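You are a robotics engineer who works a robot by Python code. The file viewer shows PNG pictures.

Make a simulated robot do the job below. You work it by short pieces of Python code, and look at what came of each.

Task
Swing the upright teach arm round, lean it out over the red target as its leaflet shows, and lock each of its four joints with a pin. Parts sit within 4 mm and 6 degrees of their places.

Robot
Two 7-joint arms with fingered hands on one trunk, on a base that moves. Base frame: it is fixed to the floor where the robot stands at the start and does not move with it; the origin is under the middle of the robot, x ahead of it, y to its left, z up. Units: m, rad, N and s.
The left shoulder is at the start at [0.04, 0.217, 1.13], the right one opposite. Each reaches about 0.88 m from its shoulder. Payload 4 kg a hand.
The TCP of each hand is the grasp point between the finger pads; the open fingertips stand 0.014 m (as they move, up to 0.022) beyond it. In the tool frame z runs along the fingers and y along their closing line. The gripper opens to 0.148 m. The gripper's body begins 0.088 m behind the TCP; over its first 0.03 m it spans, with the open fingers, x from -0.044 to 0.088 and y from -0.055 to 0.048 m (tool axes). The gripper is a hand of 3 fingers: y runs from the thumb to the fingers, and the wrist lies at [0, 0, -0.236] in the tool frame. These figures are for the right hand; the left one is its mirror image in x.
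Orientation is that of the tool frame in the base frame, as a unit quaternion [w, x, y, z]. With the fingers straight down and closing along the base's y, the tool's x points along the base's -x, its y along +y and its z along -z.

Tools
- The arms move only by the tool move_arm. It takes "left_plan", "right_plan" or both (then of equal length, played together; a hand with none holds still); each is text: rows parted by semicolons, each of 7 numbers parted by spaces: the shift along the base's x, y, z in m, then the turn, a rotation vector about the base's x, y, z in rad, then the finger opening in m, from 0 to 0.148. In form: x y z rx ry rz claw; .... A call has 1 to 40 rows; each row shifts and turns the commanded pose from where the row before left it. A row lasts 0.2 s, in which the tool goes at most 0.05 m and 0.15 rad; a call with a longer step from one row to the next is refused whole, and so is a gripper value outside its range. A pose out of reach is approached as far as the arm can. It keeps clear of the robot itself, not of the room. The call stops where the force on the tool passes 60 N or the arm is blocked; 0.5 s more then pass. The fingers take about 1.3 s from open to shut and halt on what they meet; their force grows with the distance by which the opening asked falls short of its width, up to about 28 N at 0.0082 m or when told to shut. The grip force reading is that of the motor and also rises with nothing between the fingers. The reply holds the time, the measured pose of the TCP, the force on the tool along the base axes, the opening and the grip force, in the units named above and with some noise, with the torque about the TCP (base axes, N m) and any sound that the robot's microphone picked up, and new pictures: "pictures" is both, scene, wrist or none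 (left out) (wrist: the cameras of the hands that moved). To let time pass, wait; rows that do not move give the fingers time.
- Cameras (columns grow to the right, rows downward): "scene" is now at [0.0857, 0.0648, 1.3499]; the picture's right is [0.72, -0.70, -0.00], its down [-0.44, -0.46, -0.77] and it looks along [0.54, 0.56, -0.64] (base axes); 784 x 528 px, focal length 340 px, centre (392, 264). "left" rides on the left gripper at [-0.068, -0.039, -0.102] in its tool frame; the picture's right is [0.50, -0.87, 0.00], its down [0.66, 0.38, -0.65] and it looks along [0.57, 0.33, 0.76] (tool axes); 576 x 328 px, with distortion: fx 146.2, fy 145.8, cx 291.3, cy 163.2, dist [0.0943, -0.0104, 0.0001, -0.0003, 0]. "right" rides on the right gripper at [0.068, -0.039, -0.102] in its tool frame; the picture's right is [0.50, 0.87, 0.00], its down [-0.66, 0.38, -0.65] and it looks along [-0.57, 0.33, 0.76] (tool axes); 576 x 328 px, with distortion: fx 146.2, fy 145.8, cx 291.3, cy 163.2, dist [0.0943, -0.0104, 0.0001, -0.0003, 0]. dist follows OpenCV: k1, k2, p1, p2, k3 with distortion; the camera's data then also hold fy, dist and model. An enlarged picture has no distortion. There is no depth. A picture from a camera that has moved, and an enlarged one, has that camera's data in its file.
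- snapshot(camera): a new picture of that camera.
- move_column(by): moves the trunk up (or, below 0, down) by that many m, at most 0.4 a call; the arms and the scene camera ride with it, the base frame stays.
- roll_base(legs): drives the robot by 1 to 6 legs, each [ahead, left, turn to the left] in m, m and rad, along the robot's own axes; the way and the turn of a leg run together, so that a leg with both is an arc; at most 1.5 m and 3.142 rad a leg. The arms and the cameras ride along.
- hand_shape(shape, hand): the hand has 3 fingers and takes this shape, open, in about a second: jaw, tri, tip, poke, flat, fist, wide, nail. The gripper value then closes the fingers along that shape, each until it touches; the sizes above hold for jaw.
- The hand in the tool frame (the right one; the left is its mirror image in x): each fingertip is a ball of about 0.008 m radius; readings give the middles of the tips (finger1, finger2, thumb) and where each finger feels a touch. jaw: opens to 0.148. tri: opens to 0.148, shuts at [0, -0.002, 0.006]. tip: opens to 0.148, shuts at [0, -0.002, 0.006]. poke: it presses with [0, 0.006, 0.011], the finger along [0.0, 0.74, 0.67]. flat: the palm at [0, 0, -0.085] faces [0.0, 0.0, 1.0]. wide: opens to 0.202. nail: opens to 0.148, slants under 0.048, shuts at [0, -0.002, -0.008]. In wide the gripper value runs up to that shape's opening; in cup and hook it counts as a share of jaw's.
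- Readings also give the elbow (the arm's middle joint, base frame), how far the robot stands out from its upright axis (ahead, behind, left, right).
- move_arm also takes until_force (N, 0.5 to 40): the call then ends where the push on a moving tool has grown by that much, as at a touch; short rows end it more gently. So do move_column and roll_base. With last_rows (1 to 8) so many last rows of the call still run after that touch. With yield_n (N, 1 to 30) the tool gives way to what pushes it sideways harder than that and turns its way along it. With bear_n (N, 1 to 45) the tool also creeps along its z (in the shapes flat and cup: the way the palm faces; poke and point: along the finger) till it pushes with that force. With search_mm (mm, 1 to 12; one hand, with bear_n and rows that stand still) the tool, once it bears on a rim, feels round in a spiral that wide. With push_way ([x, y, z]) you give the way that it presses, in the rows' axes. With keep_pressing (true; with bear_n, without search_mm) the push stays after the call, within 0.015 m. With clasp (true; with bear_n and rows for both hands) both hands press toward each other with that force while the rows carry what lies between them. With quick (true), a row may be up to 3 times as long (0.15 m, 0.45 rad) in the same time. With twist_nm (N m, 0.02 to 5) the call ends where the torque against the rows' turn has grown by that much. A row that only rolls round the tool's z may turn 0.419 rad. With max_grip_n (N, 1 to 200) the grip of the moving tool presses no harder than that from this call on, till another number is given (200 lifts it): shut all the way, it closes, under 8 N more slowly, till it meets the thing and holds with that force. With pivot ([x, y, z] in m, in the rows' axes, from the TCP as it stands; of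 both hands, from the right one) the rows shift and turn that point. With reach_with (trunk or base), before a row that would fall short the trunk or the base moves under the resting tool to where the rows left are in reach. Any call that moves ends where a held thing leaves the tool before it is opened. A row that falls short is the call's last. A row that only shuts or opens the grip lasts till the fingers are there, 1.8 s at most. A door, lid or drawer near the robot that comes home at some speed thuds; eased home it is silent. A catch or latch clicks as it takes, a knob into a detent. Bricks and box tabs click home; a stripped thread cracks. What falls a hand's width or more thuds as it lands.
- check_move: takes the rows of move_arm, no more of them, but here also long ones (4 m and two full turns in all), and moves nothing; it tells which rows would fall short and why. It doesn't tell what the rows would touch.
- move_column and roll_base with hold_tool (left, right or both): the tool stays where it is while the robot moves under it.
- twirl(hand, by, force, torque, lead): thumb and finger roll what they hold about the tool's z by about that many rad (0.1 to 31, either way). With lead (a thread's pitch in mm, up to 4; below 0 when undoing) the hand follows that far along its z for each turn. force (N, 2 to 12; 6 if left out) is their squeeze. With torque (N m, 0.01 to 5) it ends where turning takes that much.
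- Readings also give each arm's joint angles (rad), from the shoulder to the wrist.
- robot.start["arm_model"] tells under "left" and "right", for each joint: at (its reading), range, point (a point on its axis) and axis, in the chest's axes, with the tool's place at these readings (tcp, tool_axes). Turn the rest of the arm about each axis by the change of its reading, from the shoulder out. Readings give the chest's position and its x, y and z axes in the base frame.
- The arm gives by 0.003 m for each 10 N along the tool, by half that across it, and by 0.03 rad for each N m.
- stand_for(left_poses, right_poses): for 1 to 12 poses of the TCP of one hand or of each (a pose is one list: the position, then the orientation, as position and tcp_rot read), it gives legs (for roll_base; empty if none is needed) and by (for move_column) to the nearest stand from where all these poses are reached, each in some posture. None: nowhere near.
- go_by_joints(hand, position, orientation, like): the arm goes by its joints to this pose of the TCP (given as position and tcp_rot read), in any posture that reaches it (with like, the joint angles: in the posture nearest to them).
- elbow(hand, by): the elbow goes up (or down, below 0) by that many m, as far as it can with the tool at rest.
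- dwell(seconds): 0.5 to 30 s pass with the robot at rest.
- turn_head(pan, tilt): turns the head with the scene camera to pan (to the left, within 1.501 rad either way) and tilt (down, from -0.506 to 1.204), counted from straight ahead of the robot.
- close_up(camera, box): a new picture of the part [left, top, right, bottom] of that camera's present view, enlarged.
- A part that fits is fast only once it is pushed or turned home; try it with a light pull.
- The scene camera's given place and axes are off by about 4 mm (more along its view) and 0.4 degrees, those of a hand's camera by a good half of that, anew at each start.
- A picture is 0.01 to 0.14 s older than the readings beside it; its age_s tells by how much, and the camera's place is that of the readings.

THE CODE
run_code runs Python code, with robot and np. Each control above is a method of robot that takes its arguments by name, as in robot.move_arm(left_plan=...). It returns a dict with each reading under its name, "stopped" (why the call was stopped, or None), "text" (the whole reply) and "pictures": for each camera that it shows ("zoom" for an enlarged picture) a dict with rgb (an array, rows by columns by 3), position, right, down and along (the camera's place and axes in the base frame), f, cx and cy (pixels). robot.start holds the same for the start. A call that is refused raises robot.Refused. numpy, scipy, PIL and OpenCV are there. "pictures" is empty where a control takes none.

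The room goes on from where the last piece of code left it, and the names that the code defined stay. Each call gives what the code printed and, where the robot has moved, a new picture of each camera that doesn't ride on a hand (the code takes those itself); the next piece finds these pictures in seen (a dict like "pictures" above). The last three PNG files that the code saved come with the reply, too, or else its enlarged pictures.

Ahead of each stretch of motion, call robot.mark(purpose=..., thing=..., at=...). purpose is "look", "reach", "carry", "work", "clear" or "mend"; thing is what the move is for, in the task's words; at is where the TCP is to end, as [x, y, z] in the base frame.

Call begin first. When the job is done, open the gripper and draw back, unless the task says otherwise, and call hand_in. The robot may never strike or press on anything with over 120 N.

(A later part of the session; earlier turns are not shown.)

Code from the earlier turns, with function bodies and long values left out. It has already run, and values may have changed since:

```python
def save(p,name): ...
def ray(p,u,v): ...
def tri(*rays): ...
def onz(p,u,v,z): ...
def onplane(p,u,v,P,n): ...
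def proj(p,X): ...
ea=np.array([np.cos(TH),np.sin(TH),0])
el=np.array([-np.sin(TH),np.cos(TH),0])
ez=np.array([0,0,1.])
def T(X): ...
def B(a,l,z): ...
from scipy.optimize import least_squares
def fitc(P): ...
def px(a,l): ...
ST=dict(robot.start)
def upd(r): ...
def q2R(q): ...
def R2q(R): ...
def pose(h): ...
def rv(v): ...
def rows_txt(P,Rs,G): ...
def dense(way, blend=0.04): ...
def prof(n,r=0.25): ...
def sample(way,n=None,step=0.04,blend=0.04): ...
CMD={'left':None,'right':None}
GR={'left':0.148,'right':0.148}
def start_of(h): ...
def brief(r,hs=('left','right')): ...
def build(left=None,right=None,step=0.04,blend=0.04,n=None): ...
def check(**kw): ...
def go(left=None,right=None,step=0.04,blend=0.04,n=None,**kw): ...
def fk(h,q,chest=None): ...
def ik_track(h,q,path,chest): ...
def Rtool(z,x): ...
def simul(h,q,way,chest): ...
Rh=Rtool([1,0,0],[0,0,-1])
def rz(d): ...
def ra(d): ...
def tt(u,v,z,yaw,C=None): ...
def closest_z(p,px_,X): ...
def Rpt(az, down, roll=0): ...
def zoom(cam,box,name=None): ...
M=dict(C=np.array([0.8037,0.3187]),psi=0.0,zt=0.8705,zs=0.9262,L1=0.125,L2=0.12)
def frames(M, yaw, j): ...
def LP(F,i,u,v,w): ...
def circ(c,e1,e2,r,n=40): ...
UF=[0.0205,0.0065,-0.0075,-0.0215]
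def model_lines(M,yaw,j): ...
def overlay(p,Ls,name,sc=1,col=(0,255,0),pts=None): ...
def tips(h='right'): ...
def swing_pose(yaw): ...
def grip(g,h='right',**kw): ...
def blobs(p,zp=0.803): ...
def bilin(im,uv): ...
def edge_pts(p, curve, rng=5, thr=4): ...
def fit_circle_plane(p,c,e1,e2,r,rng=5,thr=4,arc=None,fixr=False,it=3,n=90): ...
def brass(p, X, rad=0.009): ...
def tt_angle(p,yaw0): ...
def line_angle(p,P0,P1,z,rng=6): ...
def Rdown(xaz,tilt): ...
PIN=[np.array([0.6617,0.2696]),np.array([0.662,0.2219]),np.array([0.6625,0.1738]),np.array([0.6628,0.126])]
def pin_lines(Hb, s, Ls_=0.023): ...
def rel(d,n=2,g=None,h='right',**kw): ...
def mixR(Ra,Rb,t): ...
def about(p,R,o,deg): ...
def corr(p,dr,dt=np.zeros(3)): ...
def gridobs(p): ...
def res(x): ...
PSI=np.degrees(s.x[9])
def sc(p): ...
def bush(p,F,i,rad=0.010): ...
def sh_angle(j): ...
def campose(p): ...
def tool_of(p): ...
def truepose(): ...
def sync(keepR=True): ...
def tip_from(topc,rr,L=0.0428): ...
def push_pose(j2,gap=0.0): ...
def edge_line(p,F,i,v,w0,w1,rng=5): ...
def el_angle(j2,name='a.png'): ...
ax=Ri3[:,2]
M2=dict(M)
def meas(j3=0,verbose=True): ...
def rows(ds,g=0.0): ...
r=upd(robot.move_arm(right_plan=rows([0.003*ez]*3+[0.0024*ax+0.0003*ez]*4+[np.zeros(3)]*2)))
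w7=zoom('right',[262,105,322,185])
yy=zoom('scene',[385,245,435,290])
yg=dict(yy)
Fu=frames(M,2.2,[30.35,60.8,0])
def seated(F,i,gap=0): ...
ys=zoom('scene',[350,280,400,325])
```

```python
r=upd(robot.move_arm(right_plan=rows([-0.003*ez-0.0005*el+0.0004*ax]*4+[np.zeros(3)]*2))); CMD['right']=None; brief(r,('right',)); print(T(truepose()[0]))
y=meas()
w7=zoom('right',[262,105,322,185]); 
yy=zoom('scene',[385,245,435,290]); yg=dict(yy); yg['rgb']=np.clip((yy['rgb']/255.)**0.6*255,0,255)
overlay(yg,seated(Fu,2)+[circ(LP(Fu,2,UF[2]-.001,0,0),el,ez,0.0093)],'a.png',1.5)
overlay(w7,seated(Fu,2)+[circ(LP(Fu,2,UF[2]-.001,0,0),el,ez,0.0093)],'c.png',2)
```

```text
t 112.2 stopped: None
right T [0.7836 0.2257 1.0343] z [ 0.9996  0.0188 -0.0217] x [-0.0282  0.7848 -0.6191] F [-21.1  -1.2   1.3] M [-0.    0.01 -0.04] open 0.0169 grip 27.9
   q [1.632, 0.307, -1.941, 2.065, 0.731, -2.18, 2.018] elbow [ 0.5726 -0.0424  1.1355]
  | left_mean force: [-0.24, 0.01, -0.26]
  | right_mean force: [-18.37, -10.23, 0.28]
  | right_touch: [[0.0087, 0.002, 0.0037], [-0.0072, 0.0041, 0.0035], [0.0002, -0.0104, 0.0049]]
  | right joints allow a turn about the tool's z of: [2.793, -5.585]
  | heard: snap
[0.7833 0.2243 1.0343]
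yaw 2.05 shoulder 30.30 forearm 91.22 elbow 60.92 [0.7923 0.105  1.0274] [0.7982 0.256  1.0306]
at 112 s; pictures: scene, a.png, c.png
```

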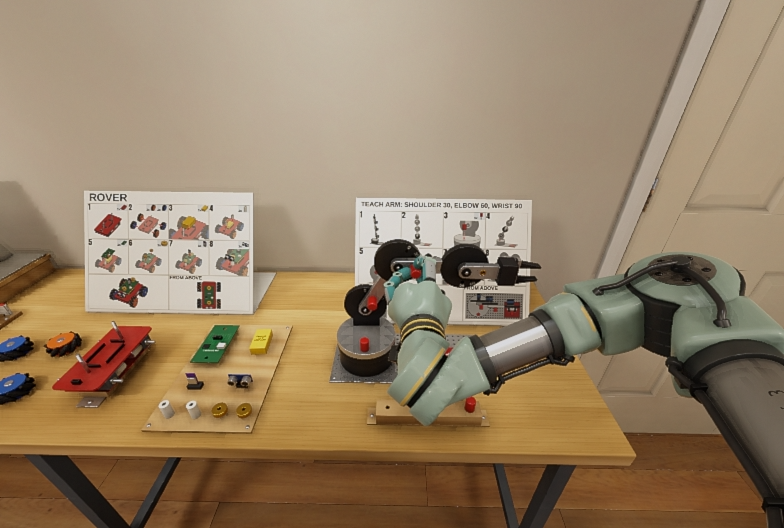

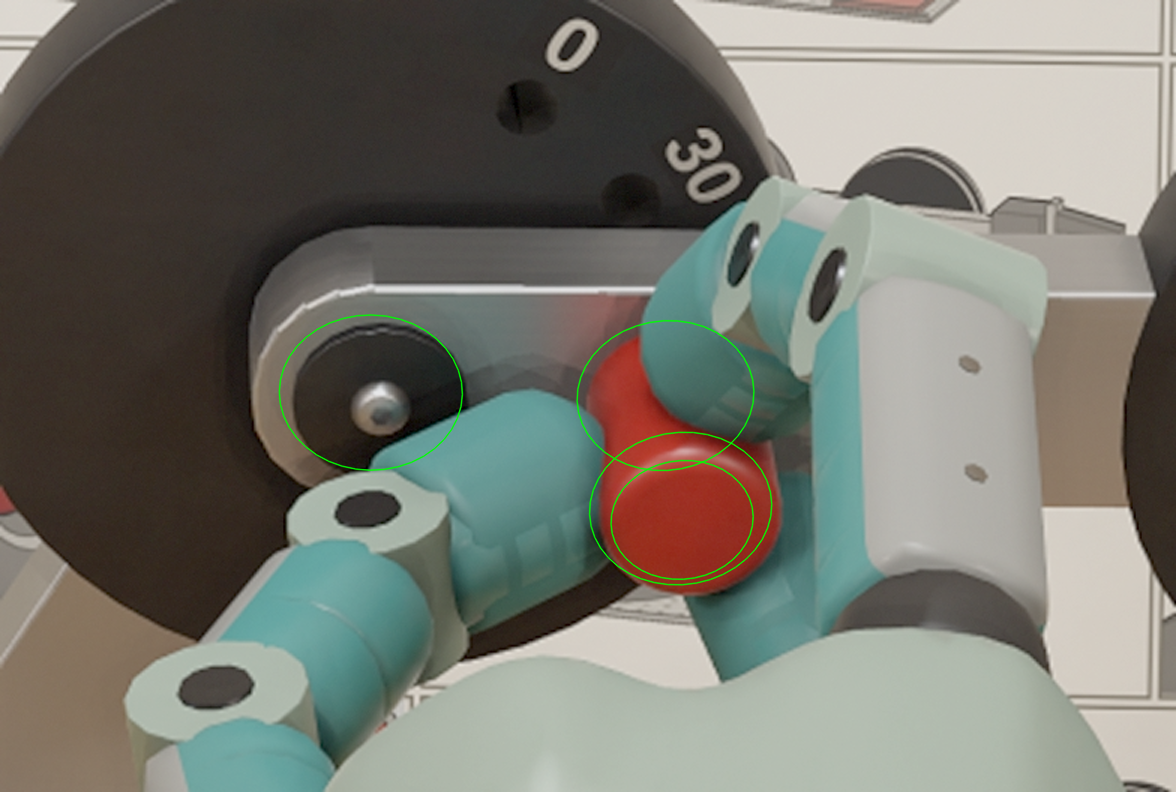

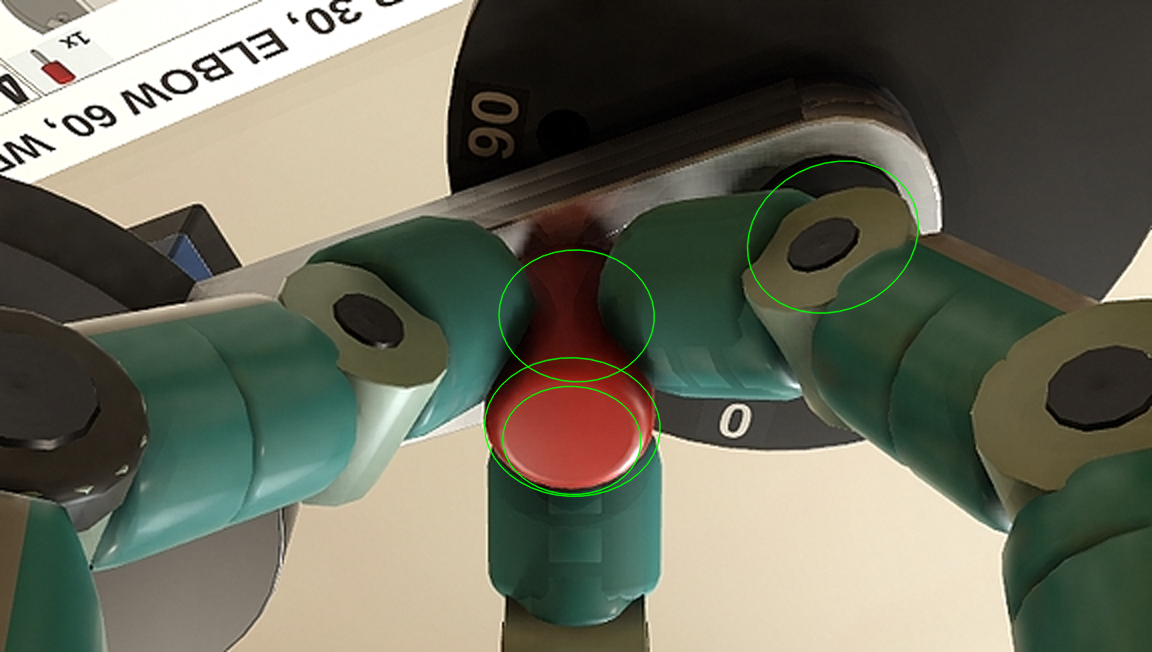

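```python
robot.mark(purpose='work',thing='pin',at=[float(x) for x in truepose()[0]-0.003*ax])
r=rel(-0.015*ax,n=5); print(T(truepose()[0]))
y=meas()
w7=zoom('right',[262,105,322,185]); overlay(w7,[],'a.png',1)
```

```text
t 113.6 stopped: None
right T [0.7797 0.2251 1.0329] z [ 0.9997  0.0145 -0.0185] x [-0.0228  0.7865 -0.6172] F [0.6 4.1 0.4] M [ 0.01 -0.05  0.05] open 0.0161 grip 28.7
   q [1.628, 0.312, -1.927, 2.096, 0.759, -2.234, 2.035] elbow [ 0.5725 -0.0438  1.1336]
  | right_touch: [[0.0094, 0.003, 0.0052], [-0.0057, 0.0041, 0.0038], [0.0005, -0.0084, 0.0038]]
  | right joints allow a turn about the tool's z of: [2.618, -5.585]
[0.781  0.224  1.0326]
yaw 1.12 shoulder 30.31 forearm 91.34 elbow 61.03 [0.7889 0.1052 1.0268] [0.7972 0.2561 1.0304]
at 114 s; pictures: scene, a.png
```

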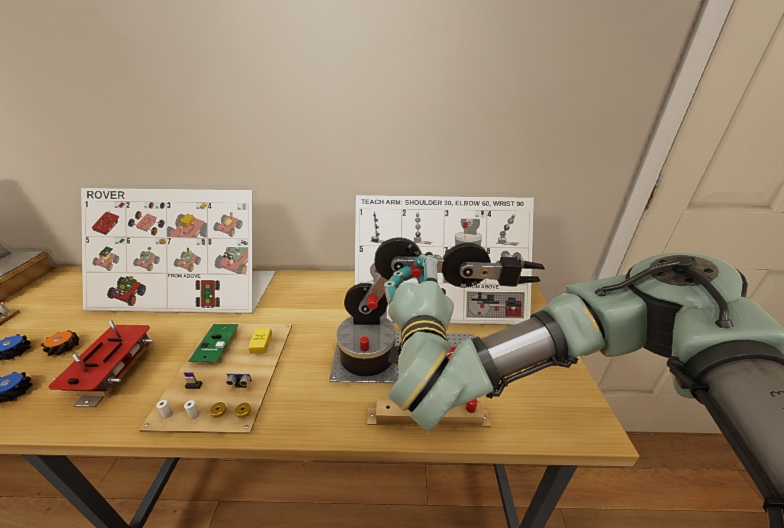

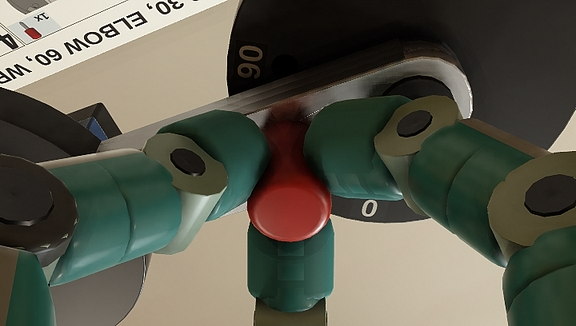

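```python
r=rel(-0.0035*ax+0.0012*el,n=2); print(T(truepose()[0]))
y=meas()
w7=zoom('right',[262,105,322,185]); overlay(w7,[],'a.png',1)
```

```text
t 114.6 stopped: None
right T [0.7766 0.2247 1.0321] z [ 0.9997  0.0145 -0.0185] x [-0.0228  0.7865 -0.6172] F [6.2 3.7 0.5] M [ 0.01 -0.02  0.03] open 0.0155 grip 27.9
   q [1.62, 0.312, -1.915, 2.107, 0.77, -2.257, 2.037] elbow [ 0.5743 -0.0426  1.1301]
  | right_touch: [[0.0089, 0.0028, 0.0051], [-0.0061, 0.0043, 0.0044], [0.0003, -0.0086, 0.0052]]
  | right joints allow a turn about the tool's z of: [2.618, -5.585]
[0.7771 0.2242 1.0331]
yaw -0.69 shoulder 30.26 forearm 91.21 elbow 60.95 [0.7821 0.1059 1.0273] [0.7952 0.2562 1.0305]
at 115 s; pictures: scene, a.png
```

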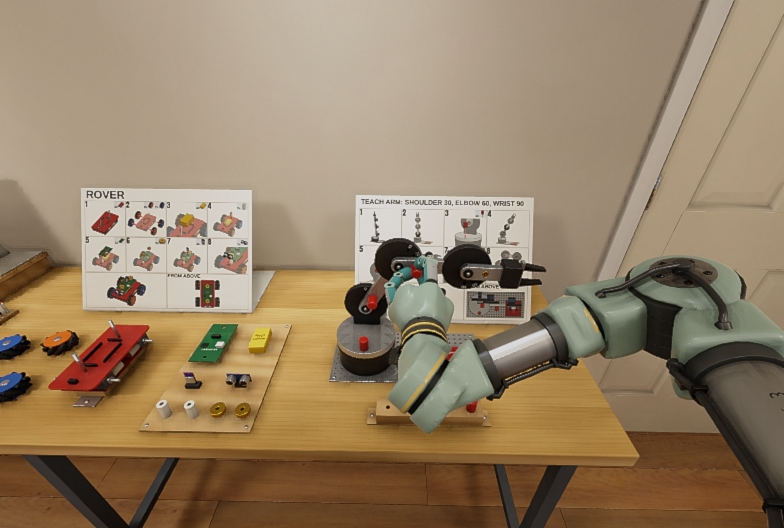

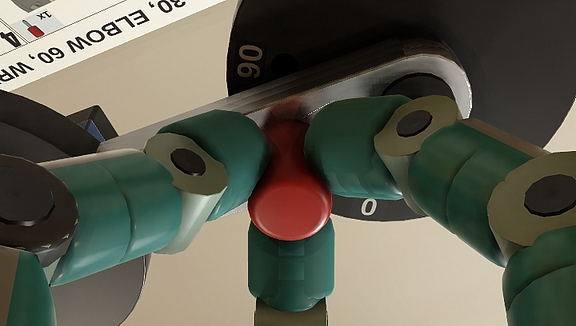

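```python
robot.mark(purpose='clear',thing='pin',at=[float(x) for x in truepose()[0]-0.035*ax])
r=upd(robot.move_arm(right_plan=rows([0.003*ax+0.001*el,np.zeros(3)],0.034))); GR['right']=0.034; brief(r,('right',))
pc,Rc=truepose(); CMD['right']=(pc,Rc); y=meas()
YAW=-0.3; J12=[30.5,60.9]; DW=np.zeros(3)
OP=0.09; RHO=OP/2+0.008
def wpush_pose(j3,gap=0.0):
    F=frames(M,YAW,[*J12,j3]); R=rz(YAW)@ra(sum(J12)+j3-60)@Rh
    G=LP(F,3,-0.020,0.0285+gap,0.079)+DW
    return G-R@np.array([-0.866*RHO,0.5*RHO,0.006]),R
pq,Rq=wpush_pose(0,0.007); print(T(pq))
way=[(pc-0.036*ax,Rc,0.036),(B(0.732,0.15,1.02),mixR(Rc,Rq,0.5),0.065),(pq-0.042*ax,Rq,OP)]
c=check(right=way+[(pq,Rq,OP)]+[(*wpush_pose(d),OP) for d in range(0,91,10)])
def block_lines(F):
    P=lambda u,v,w: LP(F,3,u,v,w)
    return [np.array([P(u,-.022,.06),P(u,.022,.06),P(u,.022,.09),P(u,-.022,.09),P(u,-.022,.06)]) for u in(-0.0305,-0.0005)]
if 'every row is in reach' in c['text'] and ST['right_opening']>0.03:
    robot.mark(purpose='reach',thing='teach arm',at=[float(x) for x in pq])
    r=go(right=way,step=0.04); print(ST['right_fingertips'],T(truepose()[0]),T(way[-1][0]))
    Ls=model_lines(M,YAW,[*J12,0])+block_lines(frames(M,YAW,[*J12,0]))
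    w8=zoom('right',[190,60,430,230]); overlay(w8,Ls,'a.png',2,pts=tips())
    y11=zoom('scene',[425,225,565,325]); overlay(y11,Ls,'b.png',1.5,pts=tips())
```

```text
t 115.8 stopped: None
right T [0.7769 0.2272 1.0328] z [ 0.9996  0.0185 -0.0203] x [-0.0271  0.785  -0.6189] F [-0.4  0.2  0.4] M [ 0.01  0.02 -0.01] open 0.0336 grip 0.0
   q [1.62, 0.307, -1.915, 2.098, 0.768, -2.25, 2.033] elbow [ 0.5756 -0.0413  1.1291]
  | right joints allow a turn about the tool's z of: [2.618, -5.585]
yaw -0.76 shoulder 30.24 forearm 91.32 elbow 61.08 [0.7818 0.1059 1.0273] [0.7951 0.2561 1.0307]
[0.7761 0.0574 1.0115]
every row is in reach
right fingertips at the last pose, as now bent (base frame): [[0.641, 0.48, 0.974], [0.657, 0.447, 0.952], [0.642, 0.482, 0.932]]
t 117.9 stopped: None
right T [0.734  0.0581 1.0116] z [ 1.     -0.0006 -0.0008] x [-0.0004  0.521  -0.8535] F [-0.2 -0.1  0.1] M [-0.04  0.01  0.04] open 0.0906 grip 0.0
   q [1.726, 0.737, -2.255, 2.402, 0.442, -2.135, 1.758] elbow [ 0.5051 -0.1872  1.1497]
  | right joints allow a turn about the tool's z of: [3.491, -5.061]
[[0.0461, 0.0256, 0.0064], [-0.0462, 0.0264, 0.0061], [-0.0001, -0.0534, 0.0062]] [0.7349 0.0557 1.0105] [0.7341 0.0571 1.0115]
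at 118 s; pictures: scene, a.png, b.png
```

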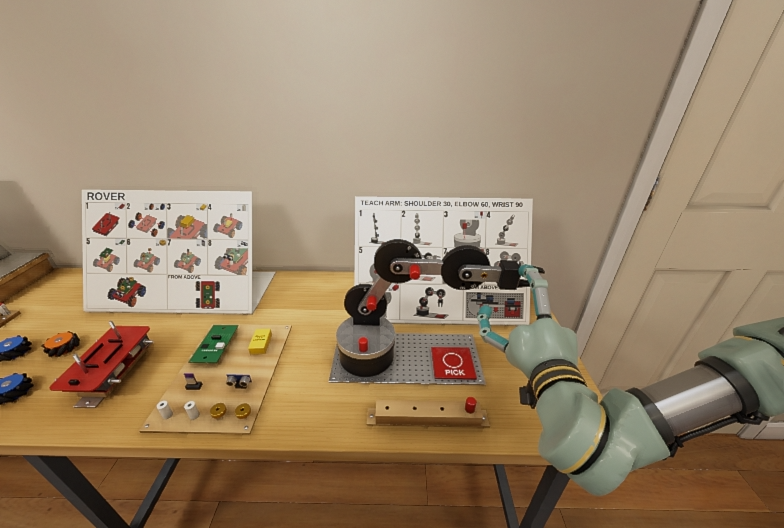

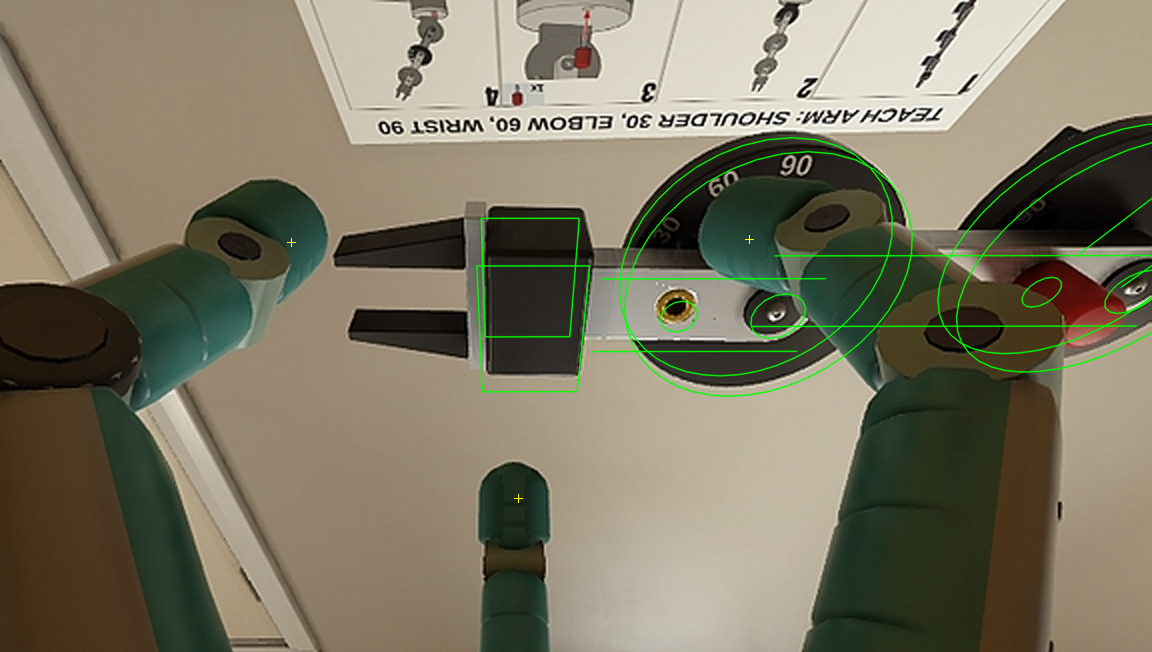

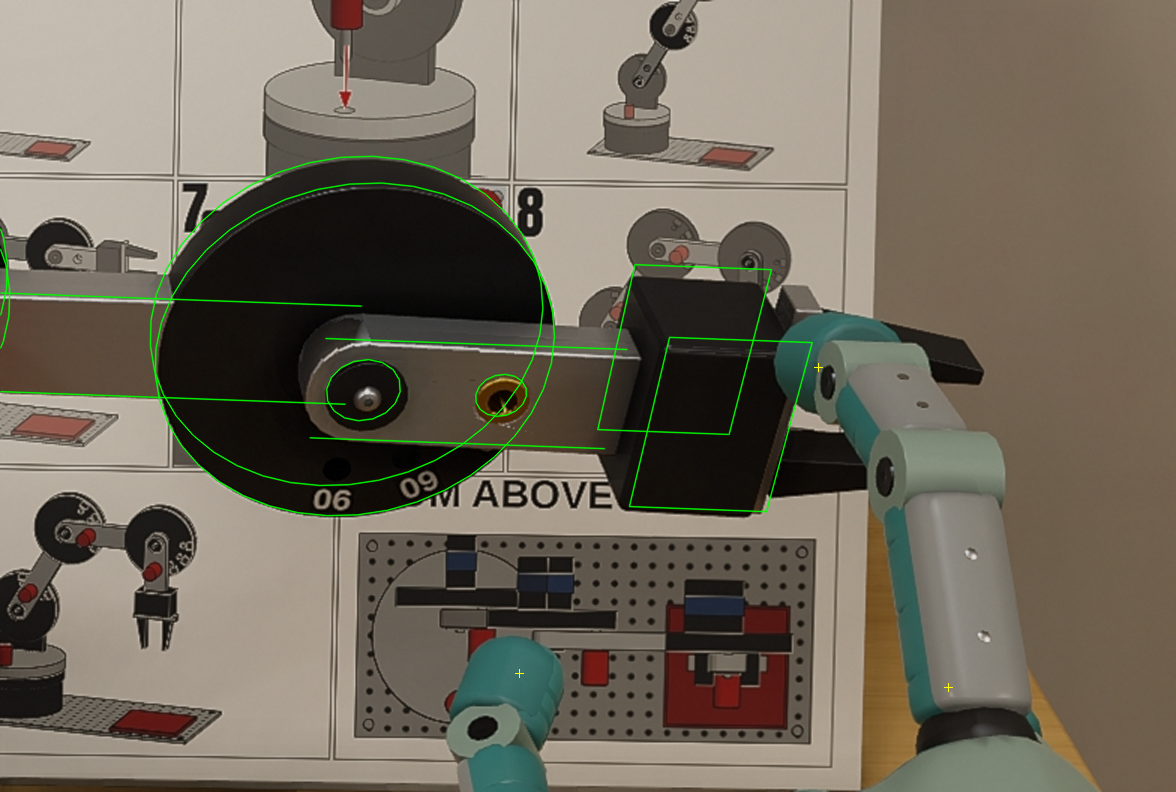

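```python
F=frames(M,YAW,[*J12,0])
b3,e=tri(ray(y11,501/1.5,401/1.5),ray(w8,675/2,307/2)); wb,e2=tri(ray(y11,366/1.5,399/1.5),ray(w8,776/2,314/2))
print(T(b3),e,T(LP(F,3,UF[3],0,0.03)),T(wb),e2,T(LP(F,3,UF[3]-.003,0,0)))
DW=b3-LP(F,3,UF[3],0,0.03); print(T(DW))
assert np.linalg.norm(DW)<0.004
def wpush_pose(j3,gap=0.0):
    F=frames(M,YAW,[*J12,j3]); R=rz(YAW)@ra(sum(J12)+j3-60)@Rh
    G=LP(F,3,-0.020,0.0285+gap,0.077)+DW
    return G-R@np.array([-0.866*RHO,0.5*RHO,0.006]),R
pq,Rq=wpush_pose(0,0.007); sync()
r=go(right=[(pq,Rq,OP)],step=0.018); print(T(truepose()[0]),T(pq))
if np.linalg.norm(ST['right_wrist_force'])<2.5:
    robot.mark(purpose='work',thing='teach arm',at=[float(x) for x in wpush_pose(90)[0]])
    r=go(right=[(*wpush_pose(d),OP) for d in range(0,85,4)],n=22,blend=0,until_force=15)
    print(ST['right_fingertips'],T(truepose()[0]),T(wpush_pose(84)[0]))
    Ls=model_lines(M,YAW,[*J12,84])+block_lines(frames(M,YAW,[*J12,84]))
    w8=zoom('right',[190,60,430,230]); overlay(w8,Ls,'a.png',2,pts=tips())
    y11=zoom('scene',[395,235,535,345]); overlay(y11,Ls,'b.png',1.5,pts=tips())
```

```text
[0.7822 0.105  1.0278] [0.00015514154866733598, 0.0001551415486673486] [0.7809 0.1059 1.0302] [0.7799 0.135  1.0295] [0.00021222238302382097, 0.0002122223830237268] [0.778  0.1359 1.031 ]
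[ 0.0013 -0.0009 -0.0024]
t 119.1 stopped: None
right T [0.7775 0.0601 1.0096] z [ 1.     -0.0025 -0.0003] x [ 0.0011  0.5194 -0.8545] F [-0.4  0.1  0.5] M [-0.02 -0.06  0.02] open 0.0906 grip 0.0
   q [1.669, 0.733, -2.171, 2.241, 0.333, -1.923, 1.628] elbow [ 0.5083 -0.1853  1.1437]
  | right joints allow a turn about the tool's z of: [3.491, -5.061]
[0.7785 0.0578 1.0102] [0.7774 0.0585 1.0092]
t 125.2 stopped: None
right T [0.7778 0.155  0.952 ] z [ 1.    -0.006  0.   ] x [0.0054 0.9038 0.4278] F [-0.2 -2.1 -0.3] M [ 0.01 -0.   -0.01] open 0.0906 grip 0.0
   q [1.033, 0.539, -1.518, 2.073, 0.082, -1.876, 2.59] elbow [ 0.5028 -0.1234  0.9606]
  | right_touch: [-, [-0.0411, 0.0231, 0.0056], -]
  | right joints allow a turn about the tool's z of: [1.571, -6.283]
[[0.0461, 0.0256, 0.0064], [-0.0463, 0.0263, 0.006], [-0.0001, -0.0534, 0.0062]] [0.7786 0.1536 0.9509] [0.7779 0.1533 0.9498]
at 125 s; pictures: scene, a.png, b.png
```

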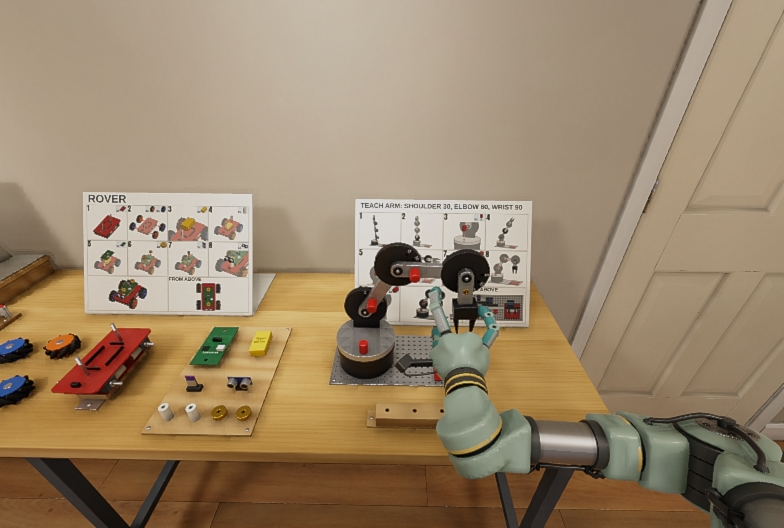

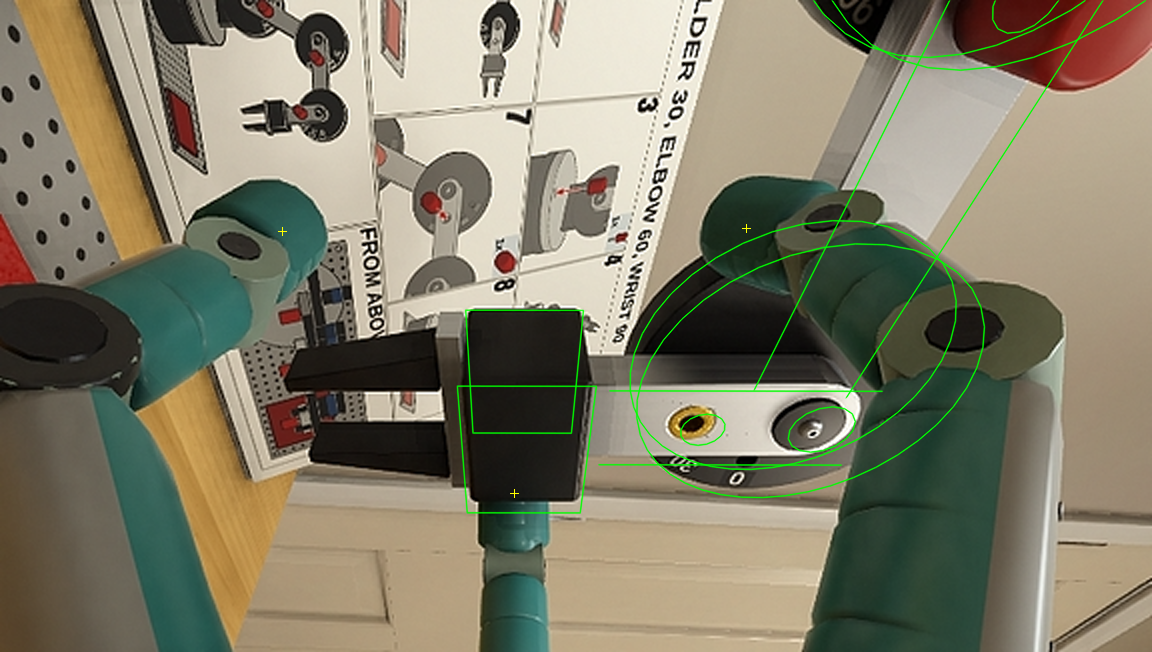

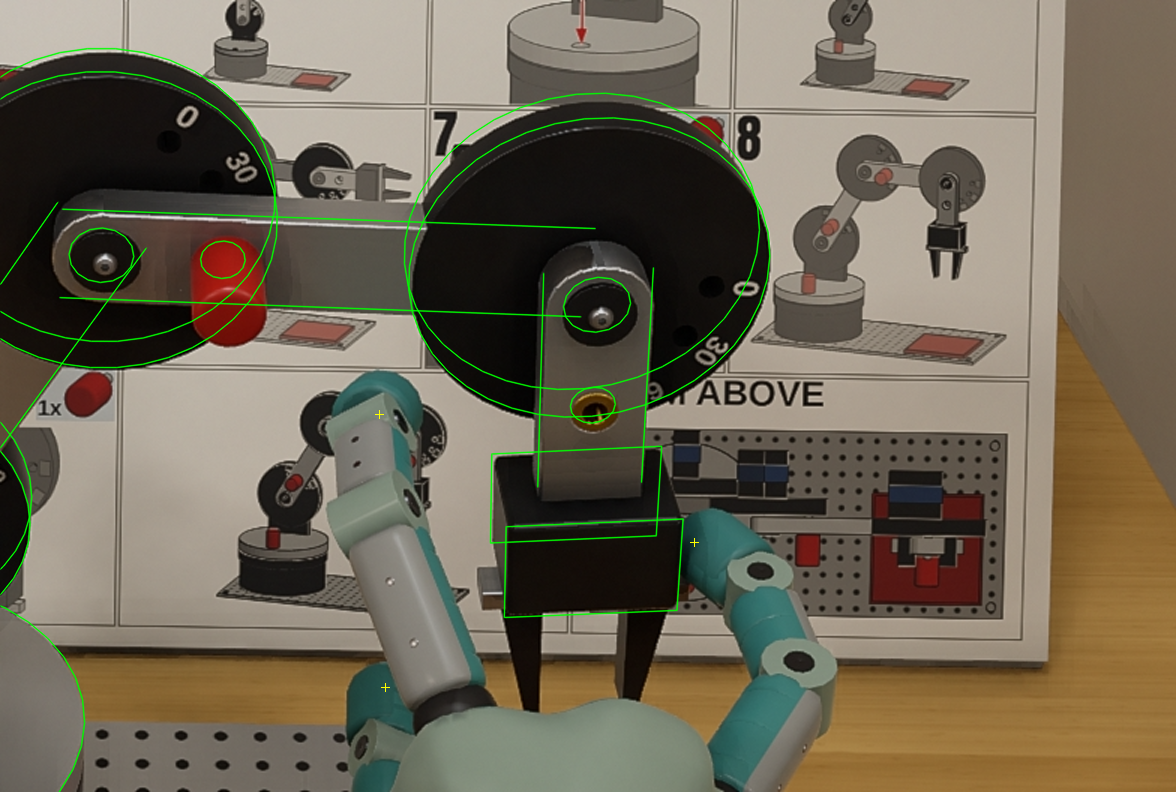

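```python
def eline(p,P0,P1,nrm,rng=5,E_out=None):
    for it in range(2):
        E=edge_pts(p,np.linspace(P0,P1,50),rng if it==0 else 2.5,thr=1.5)
        X=np.array([onplane(p,*e,P0,nrm) for e in E]); d=(P1-P0)/np.linalg.norm(P1-P0); n_=np.cross(nrm,d)
        s_=(X-P0)@d; t_=(X-P0)@n_
        q=least_squares(lambda q:t_-q[0]-q[1]*s_,[np.median(t_),0],loss='cauchy',f_scale=.0001,x_scale=[.001,.01]).x
        L=np.linalg.norm(P1-P0); P0,P1=P0+q[0]*n_,P1+(q[0]+q[1]*L)*n_
    if E_out is not None: E_out.append(np.array([P0,P1]))
    d=T(P1-P0); return np.degrees(np.arctan2(-d[1],d[2]))%360
def wmeas(j3,name='a.png'):
    ya=zoom('scene',[325,310,415,385]); yw=line_angle(ya,tt(.0205,.025,M['zt'],0),tt(.0205,-.025,M['zt'],0),M['zt'])[1]-0.17
    M3=dict(M2); M3['zs']=0.9218; M3['C']=np.array([0.8037,0.3196])
    F=frames(M3,yw+PSI,[30.3,61,j3]); y=sc(zoom('scene',[405,245,505,335])); y['rgb']=np.clip((y['rgb']/255.)**0.6*255,0,255); nr=F[0][1][:,0]; Ls=[]
    f1=eline(y,LP(F,2,UF[2],0.0125,0.045),LP(F,2,UF[2],0.0125,0.075),nr,6,Ls); f2=eline(y,LP(F,2,UF[2],-0.0125,0.045),LP(F,2,UF[2],-0.0125,0.075),nr,6,Ls)
    l1=eline(y,LP(F,3,UF[3],0.0125,0.003),LP(F,3,UF[3],0.0125,0.055),nr,6,Ls); l2=eline(y,LP(F,3,UF[3],-0.0125,0.003),LP(F,3,UF[3],-0.0125,0.055),nr,6,Ls)
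    k1=eline(y,LP(F,3,-0.0305,-0.018,0.088),LP(F,3,-0.0305,0.018,0.088),nr,8,Ls); k2=eline(y,LP(F,3,-0.0305,-0.018,0.06),LP(F,3,-0.0305,0.018,0.06),nr,6,Ls)
    ch,_,_,_=fit_circle_plane(y,LP(F,3,UF[3]-.001,0,0),F[3][1][:,1],F[3][1][:,2],0.0093,rng=6); Ls.append(circ(ch,el,ez,0.0093))
    cb,_,_,_=fit_circle_plane(y,LP(F,3,UF[3],0,0.03),F[3][1][:,1],F[3][1][:,2],0.0057,rng=6); Ls.append(circ(cb,el,ez,0.0057))
    d=T(cb-ch); hb=np.degrees(np.arctan2(-d[1],d[2]))%360
    print('yaw %.2f forearm %.2f %.2f link3 %.2f %.2f block %.2f %.2f hub-bush %.2f'%(yw,f1,f2,l1,l2,k1+90,k2+90,hb),T(ch),T(cb))
    overlay(y,Ls,name,1.5); return y
y=wmeas(84.5)
```

```text
yaw -0.42 forearm 91.46 92.01 link3 175.33 175.10 block 176.25 174.81 hub-bush 175.09 [0.782  0.1354 1.0261] [0.783  0.1328 0.9956]
at 125 s; pictures: a.png
```

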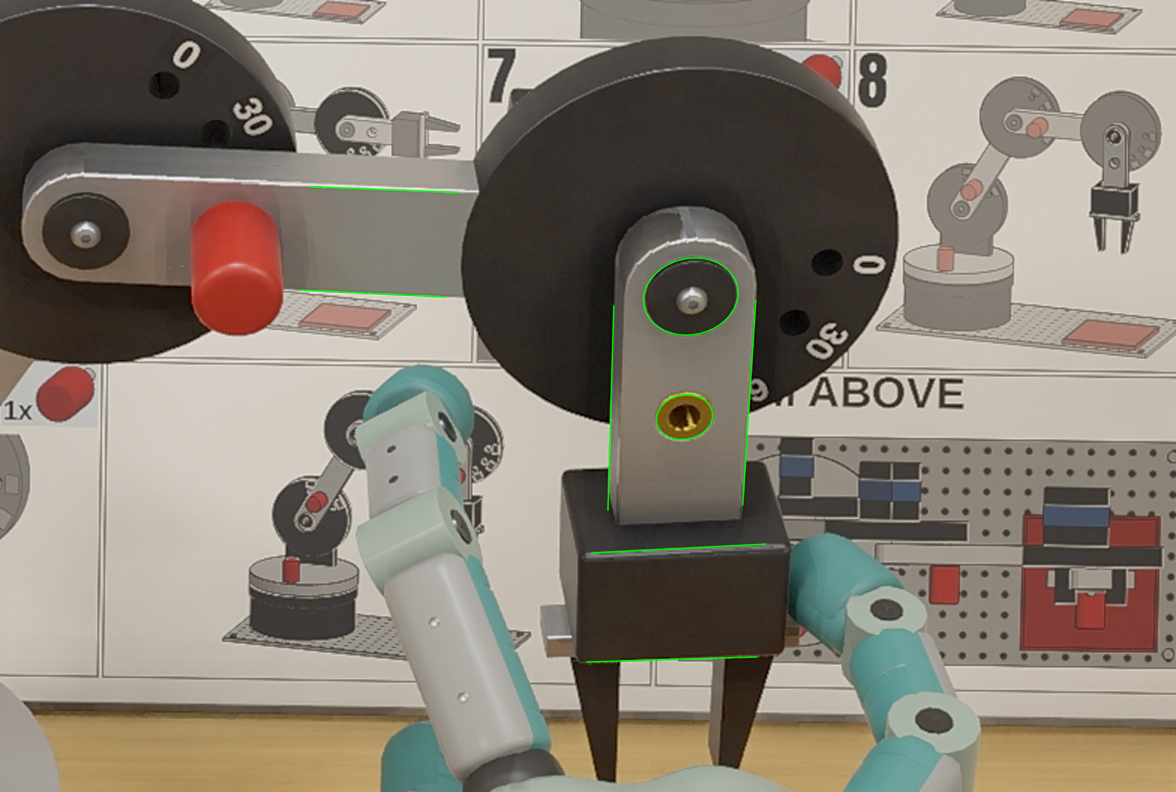

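```python
r=go(right=[(*wpush_pose(d),OP) for d in (87,89.7)],n=7,blend=0,until_force=15)
y=wmeas(89.5); print(T(truepose()[0]),T(wpush_pose(89.7)[0]))
```

```text
t 127.3 stopped: None
right T [0.7767 0.1617 0.9516] z [ 1.     -0.0033  0.0016] x [0.002  0.8552 0.5183] F [ 1.  -1.3  0.3] M [ 0.02 -0.02  0.02] open 0.0901 grip 0.0
   q [0.962, 0.515, -1.426, 2.07, 0.035, -1.831, 2.595] elbow [ 0.4978 -0.1111  0.94  ]
  | right_touch: [-, [-0.0391, 0.0223, 0.006], -]
  | right joints allow a turn about the tool's z of: [1.396, -6.283]
yaw -0.41 forearm 91.57 92.17 link3 182.01 181.97 block 183.15 181.52 hub-bush 181.66 [0.782  0.1353 1.0259] [0.783  0.1362 0.9954]
[0.7772 0.1609 0.9525] [0.778 0.161 0.952]
at 127 s; pictures: scene, a.png
```

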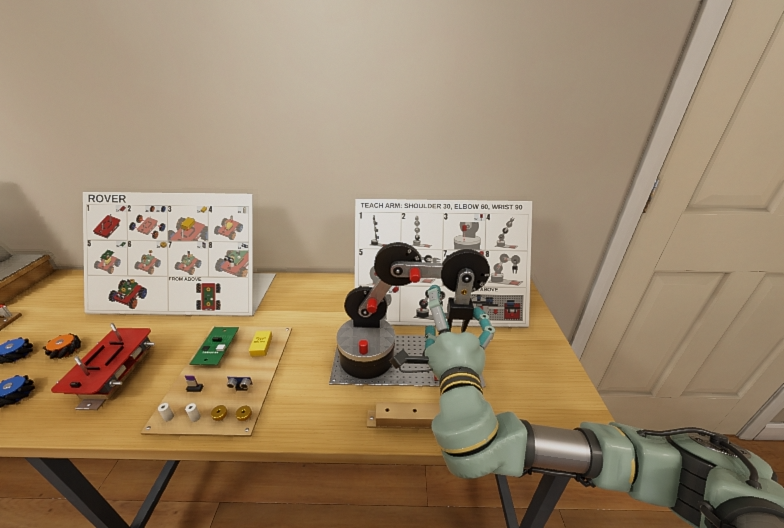

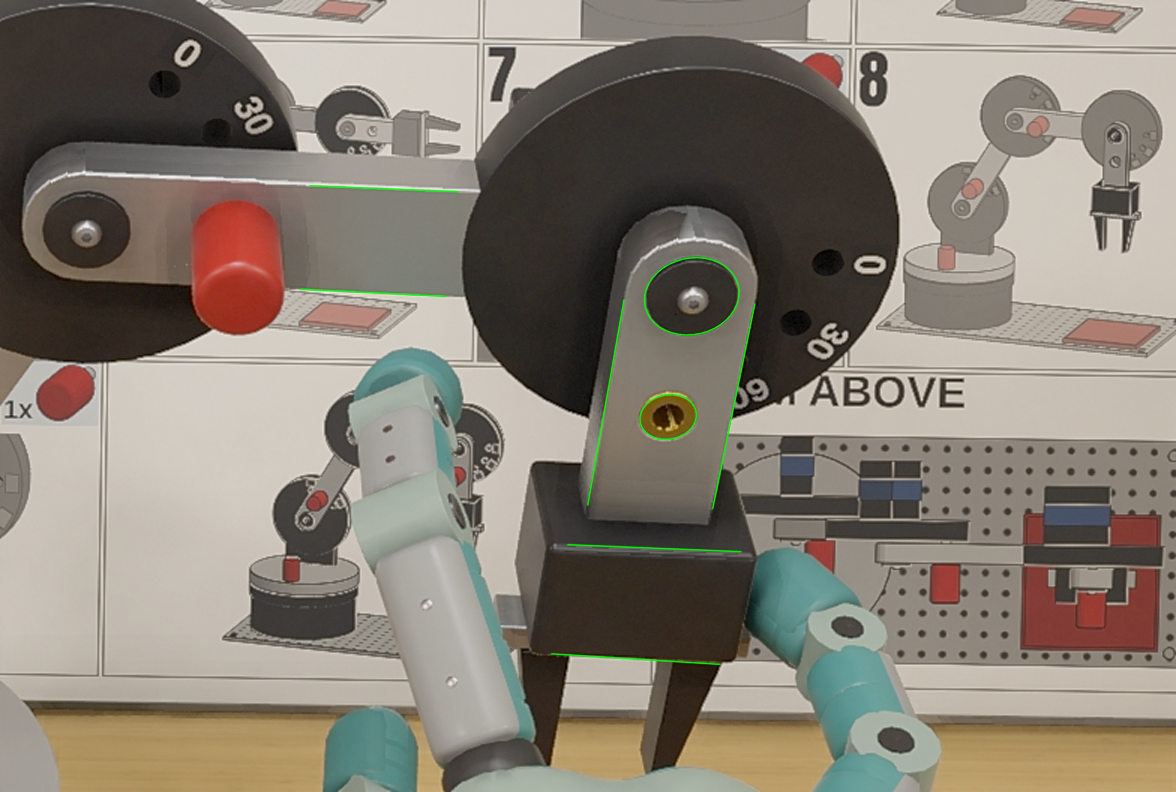

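```python
p_,R_=wpush_pose(89.7); up=R_@np.array([-0.866,0.5,0]); ax=R_[:,2]
Rp4=Rdown(110,0); pp4=B(0.6627,0.1258,0.8503)
robot.mark(purpose='clear',thing='teach arm',at=[float(x) for x in p_+0.007*up-0.04*ax])
way=[(p_+0.007*up-0.003*ax,R_,OP),(p_+0.007*up-0.04*ax,R_,OP),(B(0.692,0.138,0.935),mixR(R_,Rp4,0.6),0.05),(pp4+0.045*ez,Rp4,0.036)]
c=check(right=way,blend=0.014)
if 'every row is in reach' in c['text']:
    r=go(right=way,step=0.04,blend=0.014)
    print(T(truepose()[0]))
    w2=zoom('right',[200,70,380,200]); overlay(w2,[circ(B(*PIN[3],0.8505),ea,el,0.009)],'b.png',2,pts=tips())
```

```text
every row is in reach
right fingertips at the last pose, as now bent (base frame): [[0.537, 0.44, 0.89], [0.601, 0.374, 0.89], [0.513, 0.351, 0.89]]
t 131.9 stopped: None
right T [0.6622 0.1284 0.8949] z [-0.0001 -0.0028 -1.    ] x [-0.3447  0.9387 -0.0026] F [ 0.6  0.4 -0.5] M [-0.03  0.03 -0.01] open 0.0373 grip 0.0
   q [1.496, 0.56, -1.447, 1.806, 2.213, -2.051, 1.599] elbow [ 0.5429 -0.1264  1.1138]
  | right joints allow a turn about the tool's z of: [2.094, -5.061]
[0.6614 0.1265 0.8961]
at 132 s; pictures: scene, b.png
```

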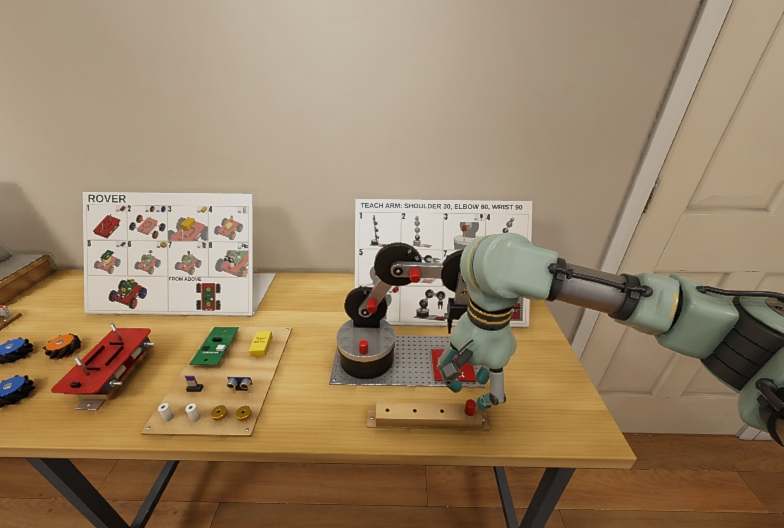

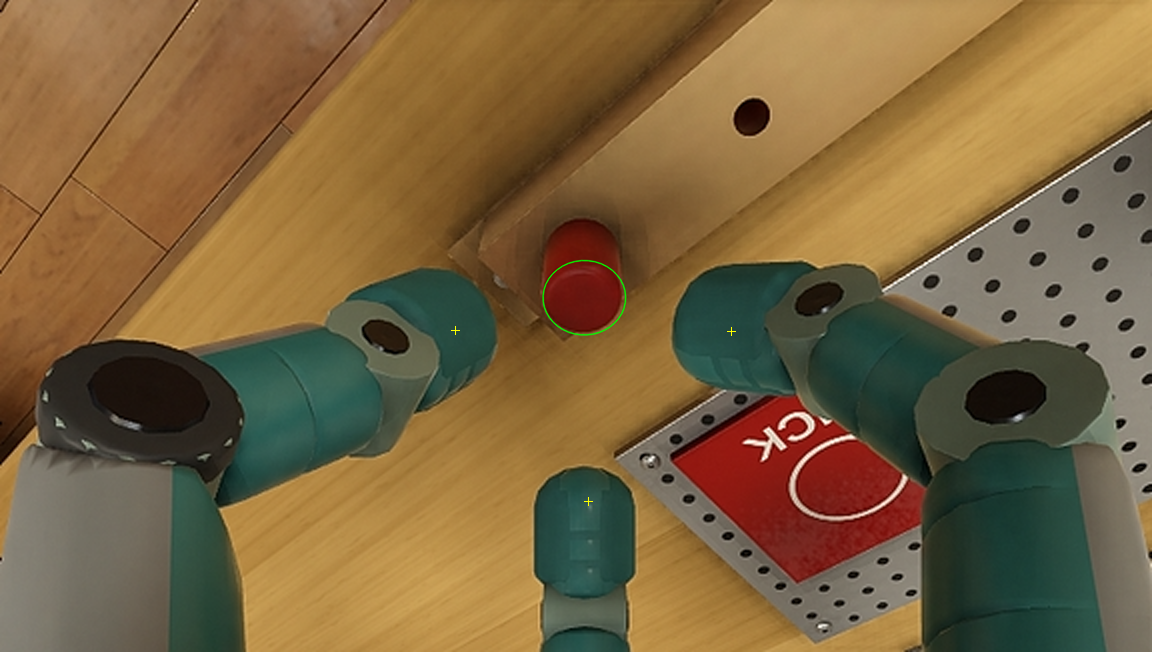

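```python
robot.mark(purpose='reach',thing='pin',at=[float(x) for x in pp4])
sync()
pp4=B(0.6622,0.1255,0.8506)
r=go(right=[(pp4+0.02*ez,Rp4,0.036),(pp4,Rp4,0.034)],step=0.018,blend=0.02)
print(T(truepose()[0]))
ok=np.linalg.norm(ST['right_wrist_force'])<2.5 and np.linalg.norm(truepose()[0]-pp4)<0.0025
if ok:
    r=grip(0.0,max_grip_n=26); print(T(truepose()[0]))
    w4=zoom('right',[262,105,322,185]); overlay(w4,[],'c.png',1)
    ok=0.012<ST['right_opening']<0.017 and '-' not in r['right_touch'] and np.linalg.norm(ST['right_wrist_force'])<4
    print(r['right_touch'],ok)
Ri4=rz(0.6)@ra(52)@Rh; ax=Ri4[:,2]
F=frames(M,0.0,[*J12,90.3]); h3=LP(F,3,UF[3],0,0.03)+DW; print(T(h3))
phov=h3-ax*(0.044+0.012)
way=[(pp4+0.05*ez,Rp4,0.0),(B(0.68,0.13,0.965),mixR(Rp4,Ri4,0.62),0.0),(phov,Ri4,0.0)]
c=check(right=way+[(h3-ax*0.006,Ri4,0.0)])
if ok and 'every row is in reach' in c['text']:
    robot.mark(purpose='carry',thing='pin',at=[float(x) for x in h3-ax*0.02])
    r=go(right=way,step=0.038,blend=0.03)
    print(T(truepose()[0]),T(phov),T(truepose()[1][:,2]))
    S=robot.snapshot(camera='scene')['pictures']['scene']; uv=proj(S,h3-0.025*ea)[0]
    y8=zoom('scene',[uv[0]-40,uv[1]-30,uv[0]+40,uv[1]+24],'b.png')
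    w7=zoom('right',[262,105,322,185]); overlay(w7,[],'a.png',2)
```

```text
t 133.2 stopped: None
right T [0.6621 0.1259 0.8526] z [-0.0016 -0.0042 -1.    ] x [-0.3447  0.9387 -0.0034] F [ 0.6 -0.1  0.5] M [0.02 0.   0.02] open 0.0335 grip 0.0
   q [1.4, 0.56, -1.449, 1.799, 2.093, -2.0, 1.557] elbow [ 0.5411 -0.1258  1.0758]
  | right joints allow a turn about the tool's z of: [2.094, -5.061]
[0.6623 0.1256 0.8519]
t 134.7 stopped: None
right T [0.6621 0.1257 0.8522] z [ 0.0013 -0.0043 -1.    ] x [-0.3446  0.9387 -0.0045] F [-0.3 -0.3  0.2] M [-0.04  0.02 -0.01] open 0.0129 grip 26.0
   q [1.398, 0.562, -1.449, 1.799, 2.091, -2.0, 1.557] elbow [ 0.5411 -0.1258  1.0758]
  | left_mean force: [-0.24, 0.13, -0.02]
  | right_mean force: [0.05, -0.03, 0.33]
  | right_touch: [[0.0077, 0.0036, 0.0045], [-0.0061, 0.0053, 0.0056], [0.0002, -0.0077, 0.0054]]
  | right joints allow a turn about the tool's z of: [2.094, -5.061]
[[0.0126, 0.0072, 0.0049], [-0.0104, 0.0064, 0.0051], [0.0004, -0.0129, 0.005]]
[0.6623 0.1254 0.8516]
[[0.0077, 0.0036, 0.0045], [-0.0061, 0.0053, 0.0056], [0.0002, -0.0077, 0.0054]] True
[0.7833 0.1358 0.9986]
every row is in reach
right fingertips at the last pose, as now bent (base frame): [[0.651, 0.459, 0.997], [0.659, 0.443, 1.011], [0.66, 0.439, 0.988]]
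t 139.5 stopped: None
right T [0.7272 0.1392 0.9993] z [ 0.9999  0.0107 -0.0043] x [-0.0111  0.7863 -0.6177] F [-0.6  0.7 -0.2] M [0.03 0.01 0.02] open 0.0129 grip 25.8
   q [1.461, 0.559, -1.97, 2.339, 0.557, -2.354, 2.049] elbow [ 0.5394 -0.1287  1.0786]
  | right_touch: [[0.0079, 0.0042, 0.0053], [-0.0075, 0.0051, 0.0052], [0.0004, -0.008, 0.0054]]
  | right joints allow a turn about the tool's z of: [2.793, -5.76]
[0.7288 0.1359 0.9983] [0.7273 0.1352 0.9986] [ 0.9999  0.0097 -0.0026]
at 139 s; pictures: scene, c.png, b.png, a.png
```

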